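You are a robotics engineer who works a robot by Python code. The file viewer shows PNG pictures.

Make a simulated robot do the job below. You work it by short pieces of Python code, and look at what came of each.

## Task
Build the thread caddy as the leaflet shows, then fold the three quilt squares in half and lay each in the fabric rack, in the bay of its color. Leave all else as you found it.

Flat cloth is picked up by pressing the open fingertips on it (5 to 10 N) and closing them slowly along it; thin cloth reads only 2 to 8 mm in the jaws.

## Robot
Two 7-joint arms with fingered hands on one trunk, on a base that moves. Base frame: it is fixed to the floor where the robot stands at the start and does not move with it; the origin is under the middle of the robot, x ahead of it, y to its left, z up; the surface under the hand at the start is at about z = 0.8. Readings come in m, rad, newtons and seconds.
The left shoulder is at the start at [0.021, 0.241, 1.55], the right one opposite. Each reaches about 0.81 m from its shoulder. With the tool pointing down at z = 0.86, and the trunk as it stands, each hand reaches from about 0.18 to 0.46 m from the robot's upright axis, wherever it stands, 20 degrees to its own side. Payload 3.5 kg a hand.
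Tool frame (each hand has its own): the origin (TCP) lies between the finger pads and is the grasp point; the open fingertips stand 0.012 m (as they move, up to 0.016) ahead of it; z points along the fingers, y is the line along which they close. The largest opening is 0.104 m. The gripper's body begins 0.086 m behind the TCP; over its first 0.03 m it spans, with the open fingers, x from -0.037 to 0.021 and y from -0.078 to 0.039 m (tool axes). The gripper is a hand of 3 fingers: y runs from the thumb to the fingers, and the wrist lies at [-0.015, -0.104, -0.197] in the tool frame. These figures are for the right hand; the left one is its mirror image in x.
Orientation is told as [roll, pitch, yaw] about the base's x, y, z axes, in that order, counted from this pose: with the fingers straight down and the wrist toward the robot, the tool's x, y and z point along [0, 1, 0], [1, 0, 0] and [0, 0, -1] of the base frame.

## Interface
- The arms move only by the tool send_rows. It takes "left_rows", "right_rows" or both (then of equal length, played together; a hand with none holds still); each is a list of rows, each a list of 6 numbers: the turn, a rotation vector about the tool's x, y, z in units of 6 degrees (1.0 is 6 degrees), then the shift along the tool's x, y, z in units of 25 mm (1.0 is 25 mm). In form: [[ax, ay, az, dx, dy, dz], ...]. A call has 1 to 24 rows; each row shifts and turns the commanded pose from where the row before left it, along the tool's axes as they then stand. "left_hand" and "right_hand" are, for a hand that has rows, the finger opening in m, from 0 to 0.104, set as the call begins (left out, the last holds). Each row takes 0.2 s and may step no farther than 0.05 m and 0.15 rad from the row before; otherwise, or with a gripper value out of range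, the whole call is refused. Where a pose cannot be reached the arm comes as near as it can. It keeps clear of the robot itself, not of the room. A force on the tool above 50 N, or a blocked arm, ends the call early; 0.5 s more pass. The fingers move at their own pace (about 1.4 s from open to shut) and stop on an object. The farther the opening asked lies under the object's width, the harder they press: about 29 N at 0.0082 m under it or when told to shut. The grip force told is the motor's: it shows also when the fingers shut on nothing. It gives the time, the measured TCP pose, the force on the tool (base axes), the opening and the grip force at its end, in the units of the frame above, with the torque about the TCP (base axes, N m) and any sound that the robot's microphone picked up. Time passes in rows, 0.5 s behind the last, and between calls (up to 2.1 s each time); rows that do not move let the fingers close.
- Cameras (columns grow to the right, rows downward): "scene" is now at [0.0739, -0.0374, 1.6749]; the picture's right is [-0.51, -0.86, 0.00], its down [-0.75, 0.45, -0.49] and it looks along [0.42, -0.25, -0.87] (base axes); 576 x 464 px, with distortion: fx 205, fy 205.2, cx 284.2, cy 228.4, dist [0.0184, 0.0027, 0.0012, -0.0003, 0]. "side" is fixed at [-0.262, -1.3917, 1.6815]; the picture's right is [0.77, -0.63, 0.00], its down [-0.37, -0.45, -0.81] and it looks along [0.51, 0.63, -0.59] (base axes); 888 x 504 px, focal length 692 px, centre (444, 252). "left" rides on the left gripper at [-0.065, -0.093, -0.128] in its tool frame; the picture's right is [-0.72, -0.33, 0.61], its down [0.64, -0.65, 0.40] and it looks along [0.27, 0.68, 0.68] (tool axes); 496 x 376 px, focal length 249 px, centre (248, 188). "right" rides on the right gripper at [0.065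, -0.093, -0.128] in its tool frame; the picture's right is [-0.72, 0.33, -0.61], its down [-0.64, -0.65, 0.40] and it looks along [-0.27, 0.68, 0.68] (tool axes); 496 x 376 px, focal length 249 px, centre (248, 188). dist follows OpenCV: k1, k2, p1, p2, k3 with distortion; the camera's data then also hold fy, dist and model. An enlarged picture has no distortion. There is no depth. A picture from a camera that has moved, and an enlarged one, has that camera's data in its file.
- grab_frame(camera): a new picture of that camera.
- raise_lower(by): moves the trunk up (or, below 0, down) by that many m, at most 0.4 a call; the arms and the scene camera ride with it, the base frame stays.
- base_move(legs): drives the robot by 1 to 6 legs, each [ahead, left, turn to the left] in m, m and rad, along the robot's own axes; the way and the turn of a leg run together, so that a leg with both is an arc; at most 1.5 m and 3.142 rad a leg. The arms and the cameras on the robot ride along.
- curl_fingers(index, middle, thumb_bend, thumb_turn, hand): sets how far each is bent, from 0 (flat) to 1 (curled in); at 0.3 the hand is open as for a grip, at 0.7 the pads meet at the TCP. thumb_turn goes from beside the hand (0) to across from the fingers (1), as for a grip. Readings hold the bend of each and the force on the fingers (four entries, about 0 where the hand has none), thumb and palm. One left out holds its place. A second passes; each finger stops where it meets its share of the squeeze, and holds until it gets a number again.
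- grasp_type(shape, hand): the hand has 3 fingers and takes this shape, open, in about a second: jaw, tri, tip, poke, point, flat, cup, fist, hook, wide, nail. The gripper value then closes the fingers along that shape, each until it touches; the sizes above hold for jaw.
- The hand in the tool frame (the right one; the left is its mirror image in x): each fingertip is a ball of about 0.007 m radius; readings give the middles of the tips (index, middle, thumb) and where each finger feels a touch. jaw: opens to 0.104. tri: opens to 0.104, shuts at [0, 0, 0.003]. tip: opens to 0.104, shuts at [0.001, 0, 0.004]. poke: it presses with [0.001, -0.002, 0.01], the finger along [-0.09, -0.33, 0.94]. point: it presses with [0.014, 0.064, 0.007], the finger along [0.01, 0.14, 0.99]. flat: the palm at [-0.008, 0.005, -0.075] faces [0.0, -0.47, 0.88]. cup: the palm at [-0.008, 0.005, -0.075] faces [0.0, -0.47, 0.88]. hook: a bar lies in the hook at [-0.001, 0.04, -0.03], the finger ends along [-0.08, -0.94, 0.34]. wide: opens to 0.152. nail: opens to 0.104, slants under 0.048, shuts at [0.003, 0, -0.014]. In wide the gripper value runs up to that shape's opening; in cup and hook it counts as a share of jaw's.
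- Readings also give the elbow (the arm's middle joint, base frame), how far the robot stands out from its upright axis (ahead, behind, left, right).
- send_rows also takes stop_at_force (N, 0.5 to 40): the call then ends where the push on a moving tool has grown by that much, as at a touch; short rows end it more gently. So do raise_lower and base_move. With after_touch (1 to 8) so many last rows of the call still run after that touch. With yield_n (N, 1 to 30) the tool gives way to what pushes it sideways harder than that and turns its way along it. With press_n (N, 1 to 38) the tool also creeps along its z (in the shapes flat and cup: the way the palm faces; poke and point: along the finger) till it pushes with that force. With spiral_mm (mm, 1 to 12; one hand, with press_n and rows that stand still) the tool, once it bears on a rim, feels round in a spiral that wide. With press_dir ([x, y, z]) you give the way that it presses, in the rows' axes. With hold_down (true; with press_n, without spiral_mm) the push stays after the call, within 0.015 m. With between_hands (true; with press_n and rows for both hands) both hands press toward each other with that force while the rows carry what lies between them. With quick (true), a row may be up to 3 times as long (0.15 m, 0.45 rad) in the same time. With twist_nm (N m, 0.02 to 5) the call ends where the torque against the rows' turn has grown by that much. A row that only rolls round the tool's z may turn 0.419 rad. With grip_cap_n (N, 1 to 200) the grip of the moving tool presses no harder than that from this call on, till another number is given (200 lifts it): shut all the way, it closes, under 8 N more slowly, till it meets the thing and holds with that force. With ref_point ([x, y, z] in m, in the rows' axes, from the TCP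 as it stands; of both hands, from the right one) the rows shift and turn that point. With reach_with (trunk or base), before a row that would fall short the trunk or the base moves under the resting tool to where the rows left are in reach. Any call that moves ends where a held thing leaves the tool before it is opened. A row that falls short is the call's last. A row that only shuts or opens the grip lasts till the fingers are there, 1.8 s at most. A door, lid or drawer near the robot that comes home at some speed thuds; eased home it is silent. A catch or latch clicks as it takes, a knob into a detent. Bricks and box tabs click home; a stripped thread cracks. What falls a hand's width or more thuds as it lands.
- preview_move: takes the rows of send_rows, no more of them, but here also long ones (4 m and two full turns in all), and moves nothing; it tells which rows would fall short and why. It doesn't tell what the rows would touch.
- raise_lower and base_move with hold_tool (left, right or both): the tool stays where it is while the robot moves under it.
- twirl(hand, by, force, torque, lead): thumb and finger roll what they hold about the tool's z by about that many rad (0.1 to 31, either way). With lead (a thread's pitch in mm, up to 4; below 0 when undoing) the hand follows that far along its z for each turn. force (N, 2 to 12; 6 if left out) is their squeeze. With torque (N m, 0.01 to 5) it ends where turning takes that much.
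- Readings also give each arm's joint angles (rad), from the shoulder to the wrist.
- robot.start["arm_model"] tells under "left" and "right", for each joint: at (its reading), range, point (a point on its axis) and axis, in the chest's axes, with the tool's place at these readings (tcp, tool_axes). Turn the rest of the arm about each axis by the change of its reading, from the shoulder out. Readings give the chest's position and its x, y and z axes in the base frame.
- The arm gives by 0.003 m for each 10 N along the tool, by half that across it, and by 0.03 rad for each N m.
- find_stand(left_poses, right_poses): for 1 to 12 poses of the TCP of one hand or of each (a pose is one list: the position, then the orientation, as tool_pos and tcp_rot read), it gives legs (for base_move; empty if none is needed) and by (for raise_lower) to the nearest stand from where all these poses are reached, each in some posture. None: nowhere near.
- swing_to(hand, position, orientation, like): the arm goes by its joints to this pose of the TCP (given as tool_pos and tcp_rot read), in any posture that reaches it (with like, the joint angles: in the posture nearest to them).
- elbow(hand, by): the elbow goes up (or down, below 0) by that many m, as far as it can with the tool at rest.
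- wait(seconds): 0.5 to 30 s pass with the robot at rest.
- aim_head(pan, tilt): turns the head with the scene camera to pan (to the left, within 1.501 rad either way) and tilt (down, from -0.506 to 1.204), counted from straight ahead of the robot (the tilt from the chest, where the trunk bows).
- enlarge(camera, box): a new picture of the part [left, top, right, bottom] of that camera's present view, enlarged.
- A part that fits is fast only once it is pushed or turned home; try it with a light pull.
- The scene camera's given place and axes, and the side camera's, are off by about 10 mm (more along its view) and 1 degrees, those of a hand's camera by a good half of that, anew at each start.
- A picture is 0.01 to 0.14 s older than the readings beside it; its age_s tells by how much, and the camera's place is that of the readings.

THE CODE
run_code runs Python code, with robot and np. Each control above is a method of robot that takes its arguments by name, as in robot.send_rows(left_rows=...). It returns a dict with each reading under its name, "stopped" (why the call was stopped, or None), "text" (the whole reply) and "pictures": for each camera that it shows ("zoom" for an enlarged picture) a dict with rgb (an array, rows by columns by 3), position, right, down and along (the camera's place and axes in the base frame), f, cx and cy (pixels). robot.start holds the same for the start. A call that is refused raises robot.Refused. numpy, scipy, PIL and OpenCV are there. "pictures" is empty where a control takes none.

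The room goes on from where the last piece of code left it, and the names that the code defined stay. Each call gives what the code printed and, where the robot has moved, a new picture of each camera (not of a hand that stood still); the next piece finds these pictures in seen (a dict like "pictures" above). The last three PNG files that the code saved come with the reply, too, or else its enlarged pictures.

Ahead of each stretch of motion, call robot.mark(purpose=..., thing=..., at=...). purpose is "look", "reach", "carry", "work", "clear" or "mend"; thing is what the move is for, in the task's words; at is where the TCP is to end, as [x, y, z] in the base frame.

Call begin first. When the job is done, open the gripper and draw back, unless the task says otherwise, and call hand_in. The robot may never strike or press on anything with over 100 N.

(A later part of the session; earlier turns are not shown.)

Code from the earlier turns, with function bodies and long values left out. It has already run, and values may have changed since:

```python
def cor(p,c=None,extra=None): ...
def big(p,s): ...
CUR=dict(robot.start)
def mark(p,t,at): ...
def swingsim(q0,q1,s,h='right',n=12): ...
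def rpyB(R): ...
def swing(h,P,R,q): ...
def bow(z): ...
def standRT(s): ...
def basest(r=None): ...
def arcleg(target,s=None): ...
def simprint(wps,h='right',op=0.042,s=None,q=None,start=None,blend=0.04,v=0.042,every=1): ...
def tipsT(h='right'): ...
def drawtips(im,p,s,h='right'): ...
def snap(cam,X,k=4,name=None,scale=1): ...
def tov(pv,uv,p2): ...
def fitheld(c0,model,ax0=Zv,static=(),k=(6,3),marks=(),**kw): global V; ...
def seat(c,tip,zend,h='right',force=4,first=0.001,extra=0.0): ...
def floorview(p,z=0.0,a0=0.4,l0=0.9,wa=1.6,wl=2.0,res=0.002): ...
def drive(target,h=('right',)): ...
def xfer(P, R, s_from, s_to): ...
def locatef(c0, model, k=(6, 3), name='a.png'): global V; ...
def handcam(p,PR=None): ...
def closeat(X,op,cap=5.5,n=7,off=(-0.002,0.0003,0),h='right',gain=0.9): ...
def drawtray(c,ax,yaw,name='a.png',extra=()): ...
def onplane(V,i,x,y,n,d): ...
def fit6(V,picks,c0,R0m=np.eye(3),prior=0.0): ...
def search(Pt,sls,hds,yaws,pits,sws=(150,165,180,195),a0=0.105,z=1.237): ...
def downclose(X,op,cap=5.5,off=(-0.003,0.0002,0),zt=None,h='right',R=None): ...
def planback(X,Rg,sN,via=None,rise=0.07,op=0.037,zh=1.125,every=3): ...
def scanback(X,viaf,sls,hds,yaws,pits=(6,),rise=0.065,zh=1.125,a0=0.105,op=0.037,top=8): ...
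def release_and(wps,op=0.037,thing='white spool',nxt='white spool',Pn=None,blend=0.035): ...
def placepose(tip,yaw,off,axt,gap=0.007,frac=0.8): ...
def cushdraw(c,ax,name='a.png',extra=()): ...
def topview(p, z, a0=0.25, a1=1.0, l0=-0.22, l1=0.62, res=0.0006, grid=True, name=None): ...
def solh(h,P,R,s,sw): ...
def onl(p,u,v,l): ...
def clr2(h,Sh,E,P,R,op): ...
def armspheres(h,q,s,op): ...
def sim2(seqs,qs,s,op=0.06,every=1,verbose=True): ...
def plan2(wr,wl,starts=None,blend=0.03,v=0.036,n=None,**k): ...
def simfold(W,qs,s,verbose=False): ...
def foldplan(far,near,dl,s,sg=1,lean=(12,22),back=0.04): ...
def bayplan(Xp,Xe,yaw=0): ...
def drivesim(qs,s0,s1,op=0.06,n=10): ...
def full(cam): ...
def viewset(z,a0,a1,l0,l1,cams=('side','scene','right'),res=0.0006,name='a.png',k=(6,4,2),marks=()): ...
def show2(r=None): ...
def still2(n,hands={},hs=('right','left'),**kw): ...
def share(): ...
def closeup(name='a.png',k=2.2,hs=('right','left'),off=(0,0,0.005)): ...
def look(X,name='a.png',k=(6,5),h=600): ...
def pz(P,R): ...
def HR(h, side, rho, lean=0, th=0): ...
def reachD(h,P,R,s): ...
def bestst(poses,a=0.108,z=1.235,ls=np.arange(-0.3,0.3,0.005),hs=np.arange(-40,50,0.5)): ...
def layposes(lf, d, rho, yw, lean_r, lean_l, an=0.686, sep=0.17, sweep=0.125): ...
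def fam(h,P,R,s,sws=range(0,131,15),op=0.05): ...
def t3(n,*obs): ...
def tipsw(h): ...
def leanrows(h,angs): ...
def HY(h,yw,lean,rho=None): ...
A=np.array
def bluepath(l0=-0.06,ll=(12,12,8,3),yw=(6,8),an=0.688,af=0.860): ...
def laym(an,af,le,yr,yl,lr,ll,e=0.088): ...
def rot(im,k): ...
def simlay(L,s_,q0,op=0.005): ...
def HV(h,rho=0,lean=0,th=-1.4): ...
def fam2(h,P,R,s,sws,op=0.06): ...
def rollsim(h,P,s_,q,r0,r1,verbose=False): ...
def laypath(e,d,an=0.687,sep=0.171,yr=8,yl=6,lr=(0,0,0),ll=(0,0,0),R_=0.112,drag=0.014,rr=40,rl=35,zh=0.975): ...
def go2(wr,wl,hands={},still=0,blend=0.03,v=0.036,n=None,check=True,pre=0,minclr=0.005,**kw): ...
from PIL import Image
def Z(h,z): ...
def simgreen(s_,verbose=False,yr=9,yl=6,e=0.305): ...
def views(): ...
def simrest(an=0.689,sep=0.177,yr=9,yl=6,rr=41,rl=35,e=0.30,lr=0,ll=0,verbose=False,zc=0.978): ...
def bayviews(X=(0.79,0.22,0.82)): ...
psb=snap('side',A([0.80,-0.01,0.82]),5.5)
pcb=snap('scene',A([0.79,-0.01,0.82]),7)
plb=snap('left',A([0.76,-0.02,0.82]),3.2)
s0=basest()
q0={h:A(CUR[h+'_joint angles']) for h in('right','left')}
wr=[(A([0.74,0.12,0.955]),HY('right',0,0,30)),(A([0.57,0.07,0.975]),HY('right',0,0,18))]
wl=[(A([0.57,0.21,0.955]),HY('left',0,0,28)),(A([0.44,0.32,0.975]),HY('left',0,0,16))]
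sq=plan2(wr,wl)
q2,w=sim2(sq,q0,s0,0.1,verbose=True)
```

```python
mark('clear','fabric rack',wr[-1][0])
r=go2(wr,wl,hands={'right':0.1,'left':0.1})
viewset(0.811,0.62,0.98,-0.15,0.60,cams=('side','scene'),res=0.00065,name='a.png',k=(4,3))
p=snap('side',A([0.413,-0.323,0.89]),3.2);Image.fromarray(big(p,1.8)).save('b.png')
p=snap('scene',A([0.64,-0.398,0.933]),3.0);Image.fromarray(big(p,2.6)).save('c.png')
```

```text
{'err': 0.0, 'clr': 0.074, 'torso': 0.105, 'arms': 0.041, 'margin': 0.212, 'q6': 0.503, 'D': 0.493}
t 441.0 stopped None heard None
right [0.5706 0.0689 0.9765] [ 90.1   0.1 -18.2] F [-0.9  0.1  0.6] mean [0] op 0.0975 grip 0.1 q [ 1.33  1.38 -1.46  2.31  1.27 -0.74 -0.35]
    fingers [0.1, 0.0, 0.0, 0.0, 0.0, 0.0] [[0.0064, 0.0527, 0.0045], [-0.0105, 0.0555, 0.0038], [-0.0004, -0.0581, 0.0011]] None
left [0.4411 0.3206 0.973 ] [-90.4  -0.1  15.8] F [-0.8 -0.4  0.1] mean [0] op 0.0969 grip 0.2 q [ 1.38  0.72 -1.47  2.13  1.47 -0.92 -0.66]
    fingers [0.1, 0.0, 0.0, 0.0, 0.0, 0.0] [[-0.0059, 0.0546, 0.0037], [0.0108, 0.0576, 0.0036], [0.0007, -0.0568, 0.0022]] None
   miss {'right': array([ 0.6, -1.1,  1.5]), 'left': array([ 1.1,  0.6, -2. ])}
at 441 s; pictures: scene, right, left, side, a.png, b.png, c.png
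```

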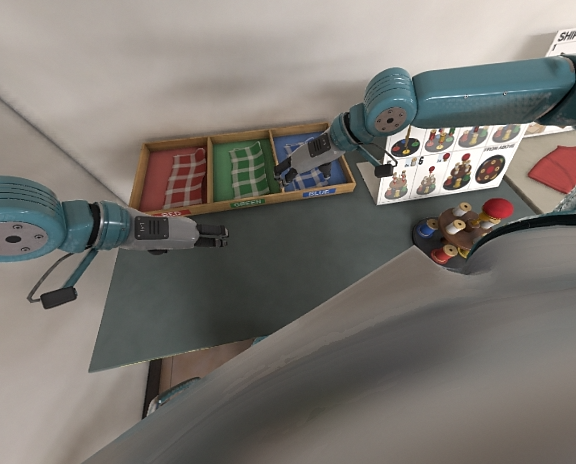

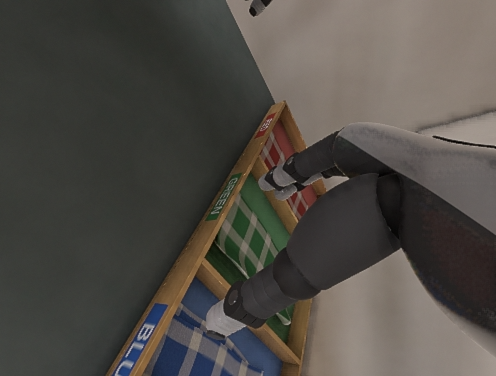

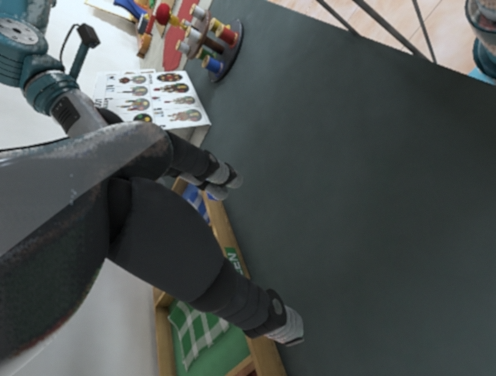

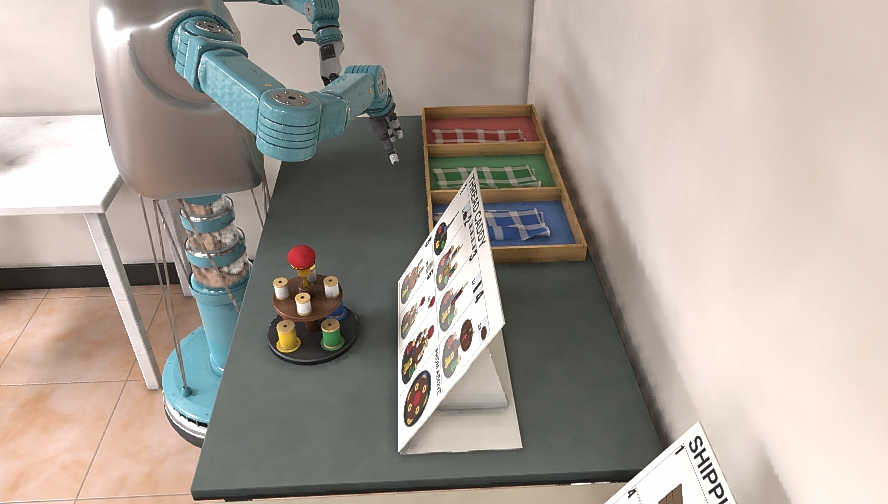

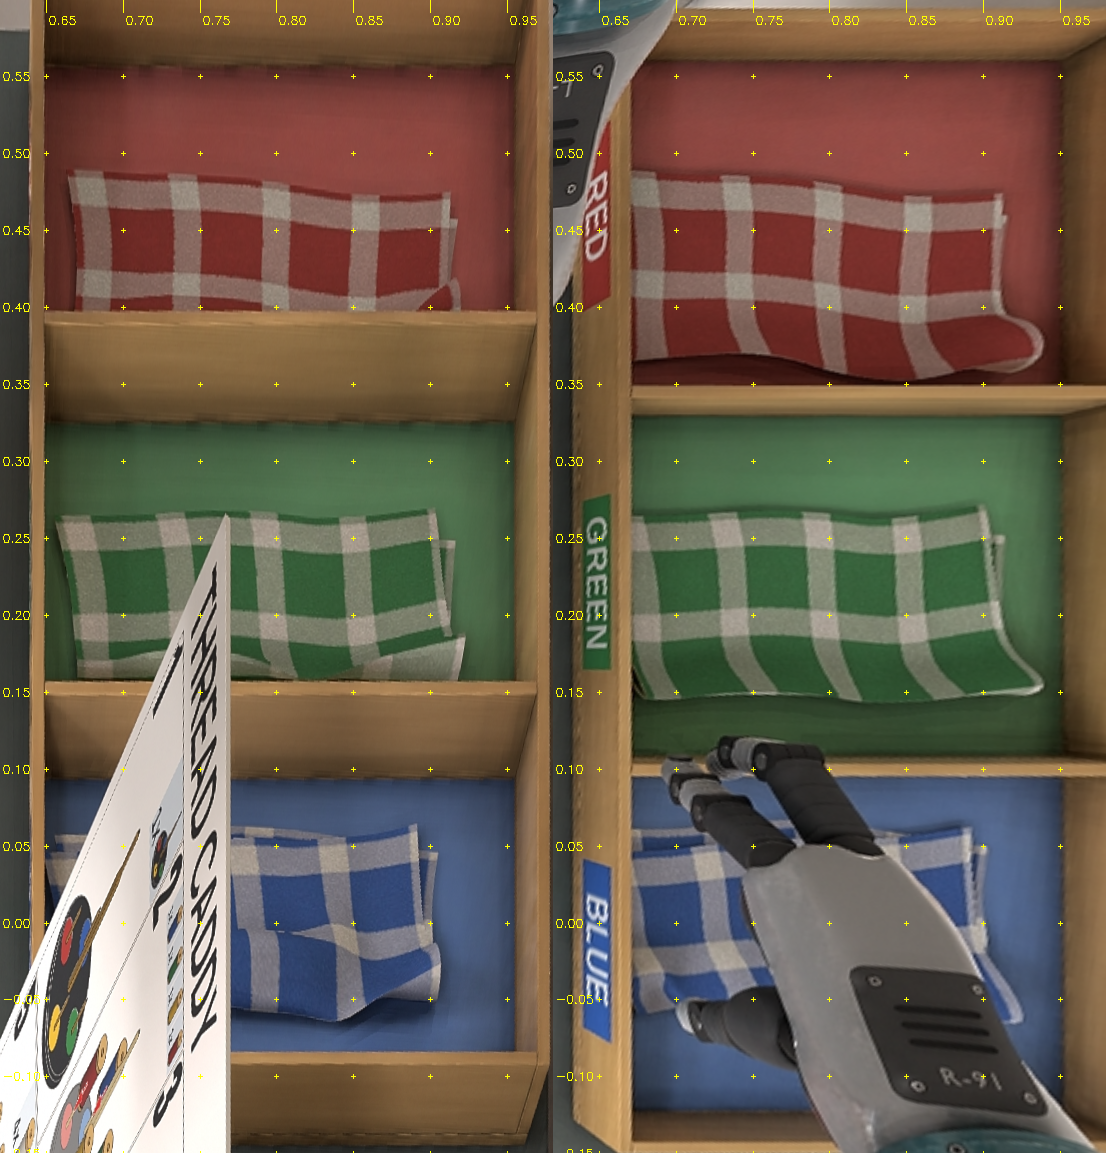

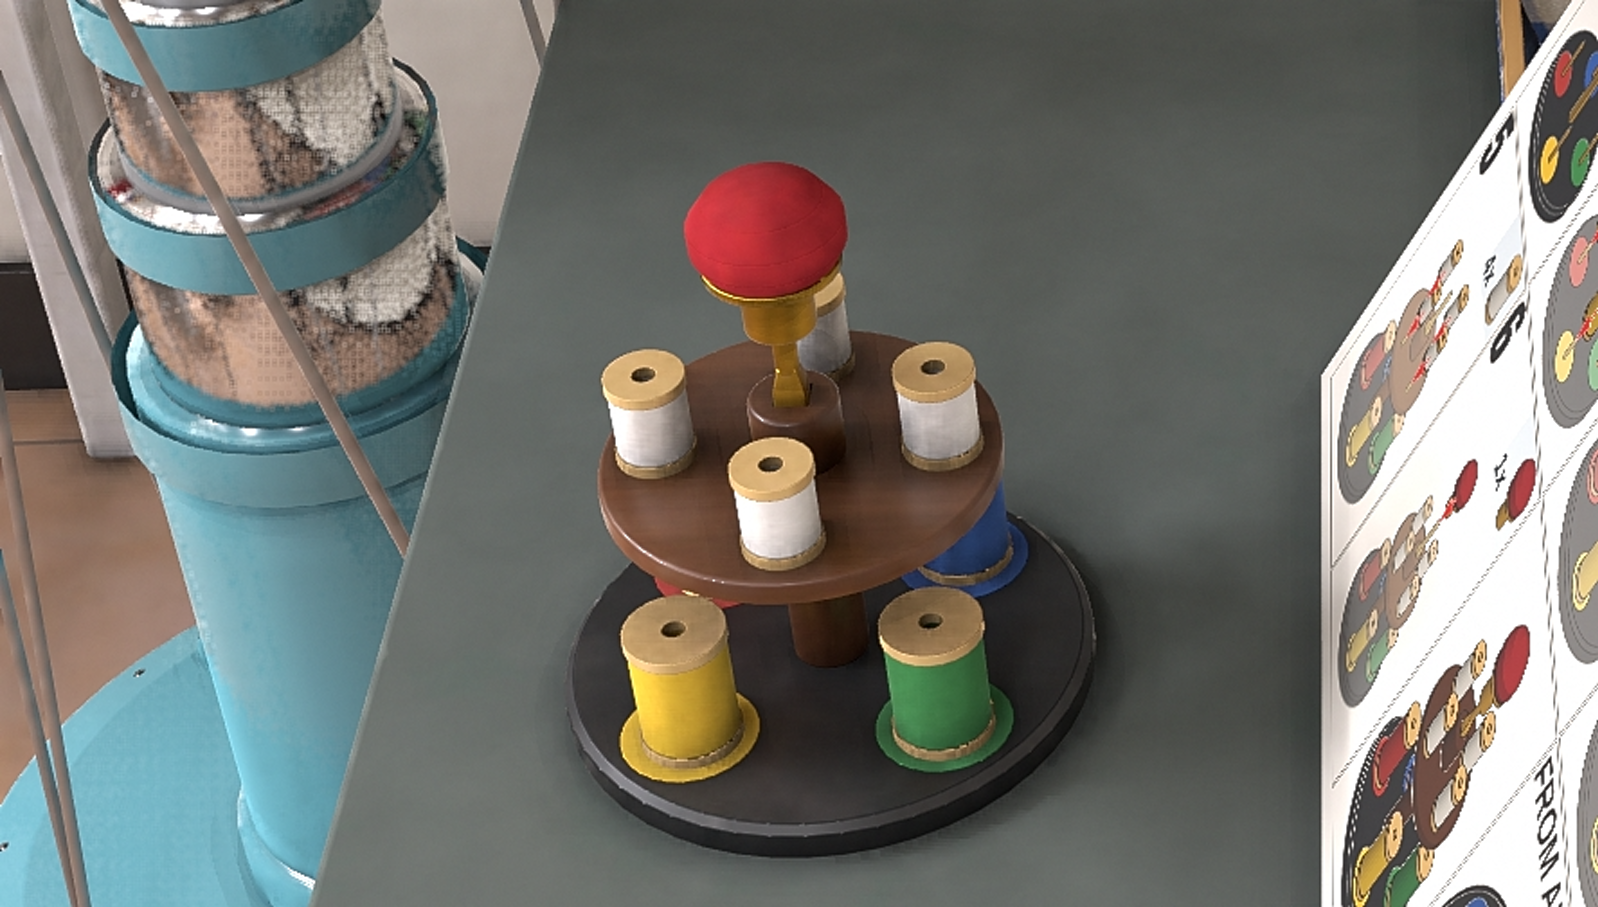

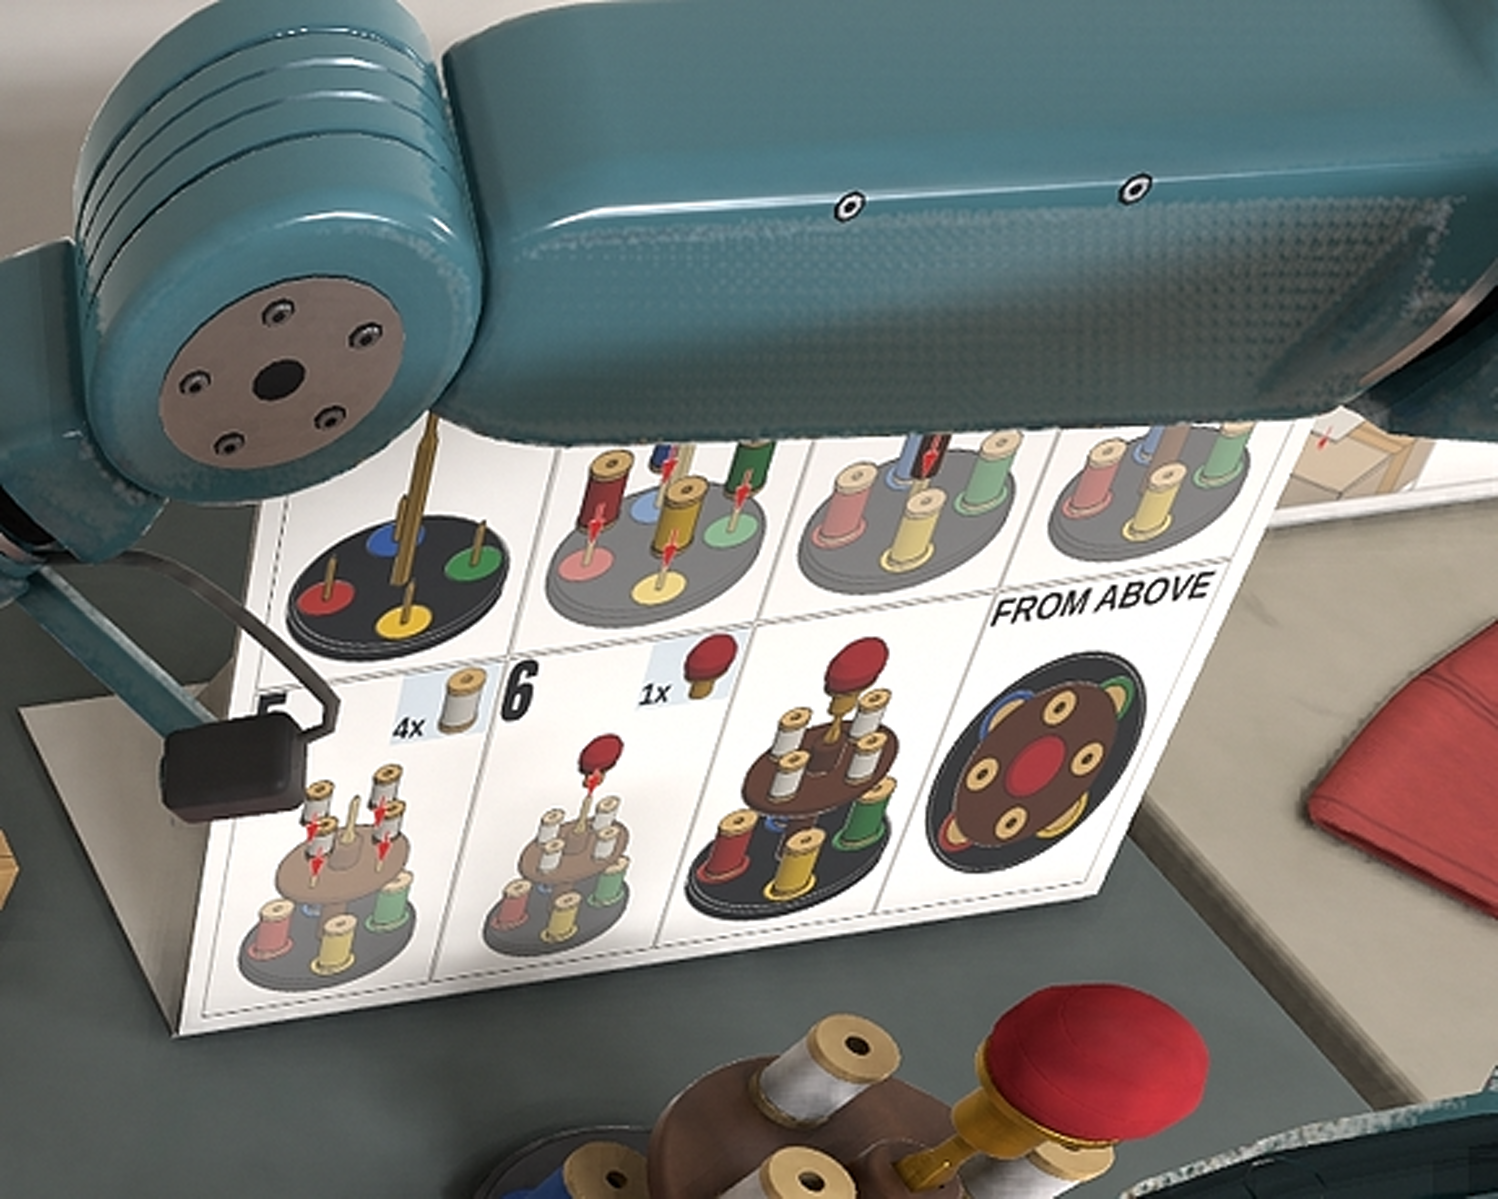

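Request:
hand_in()

```text
Handed in.
```

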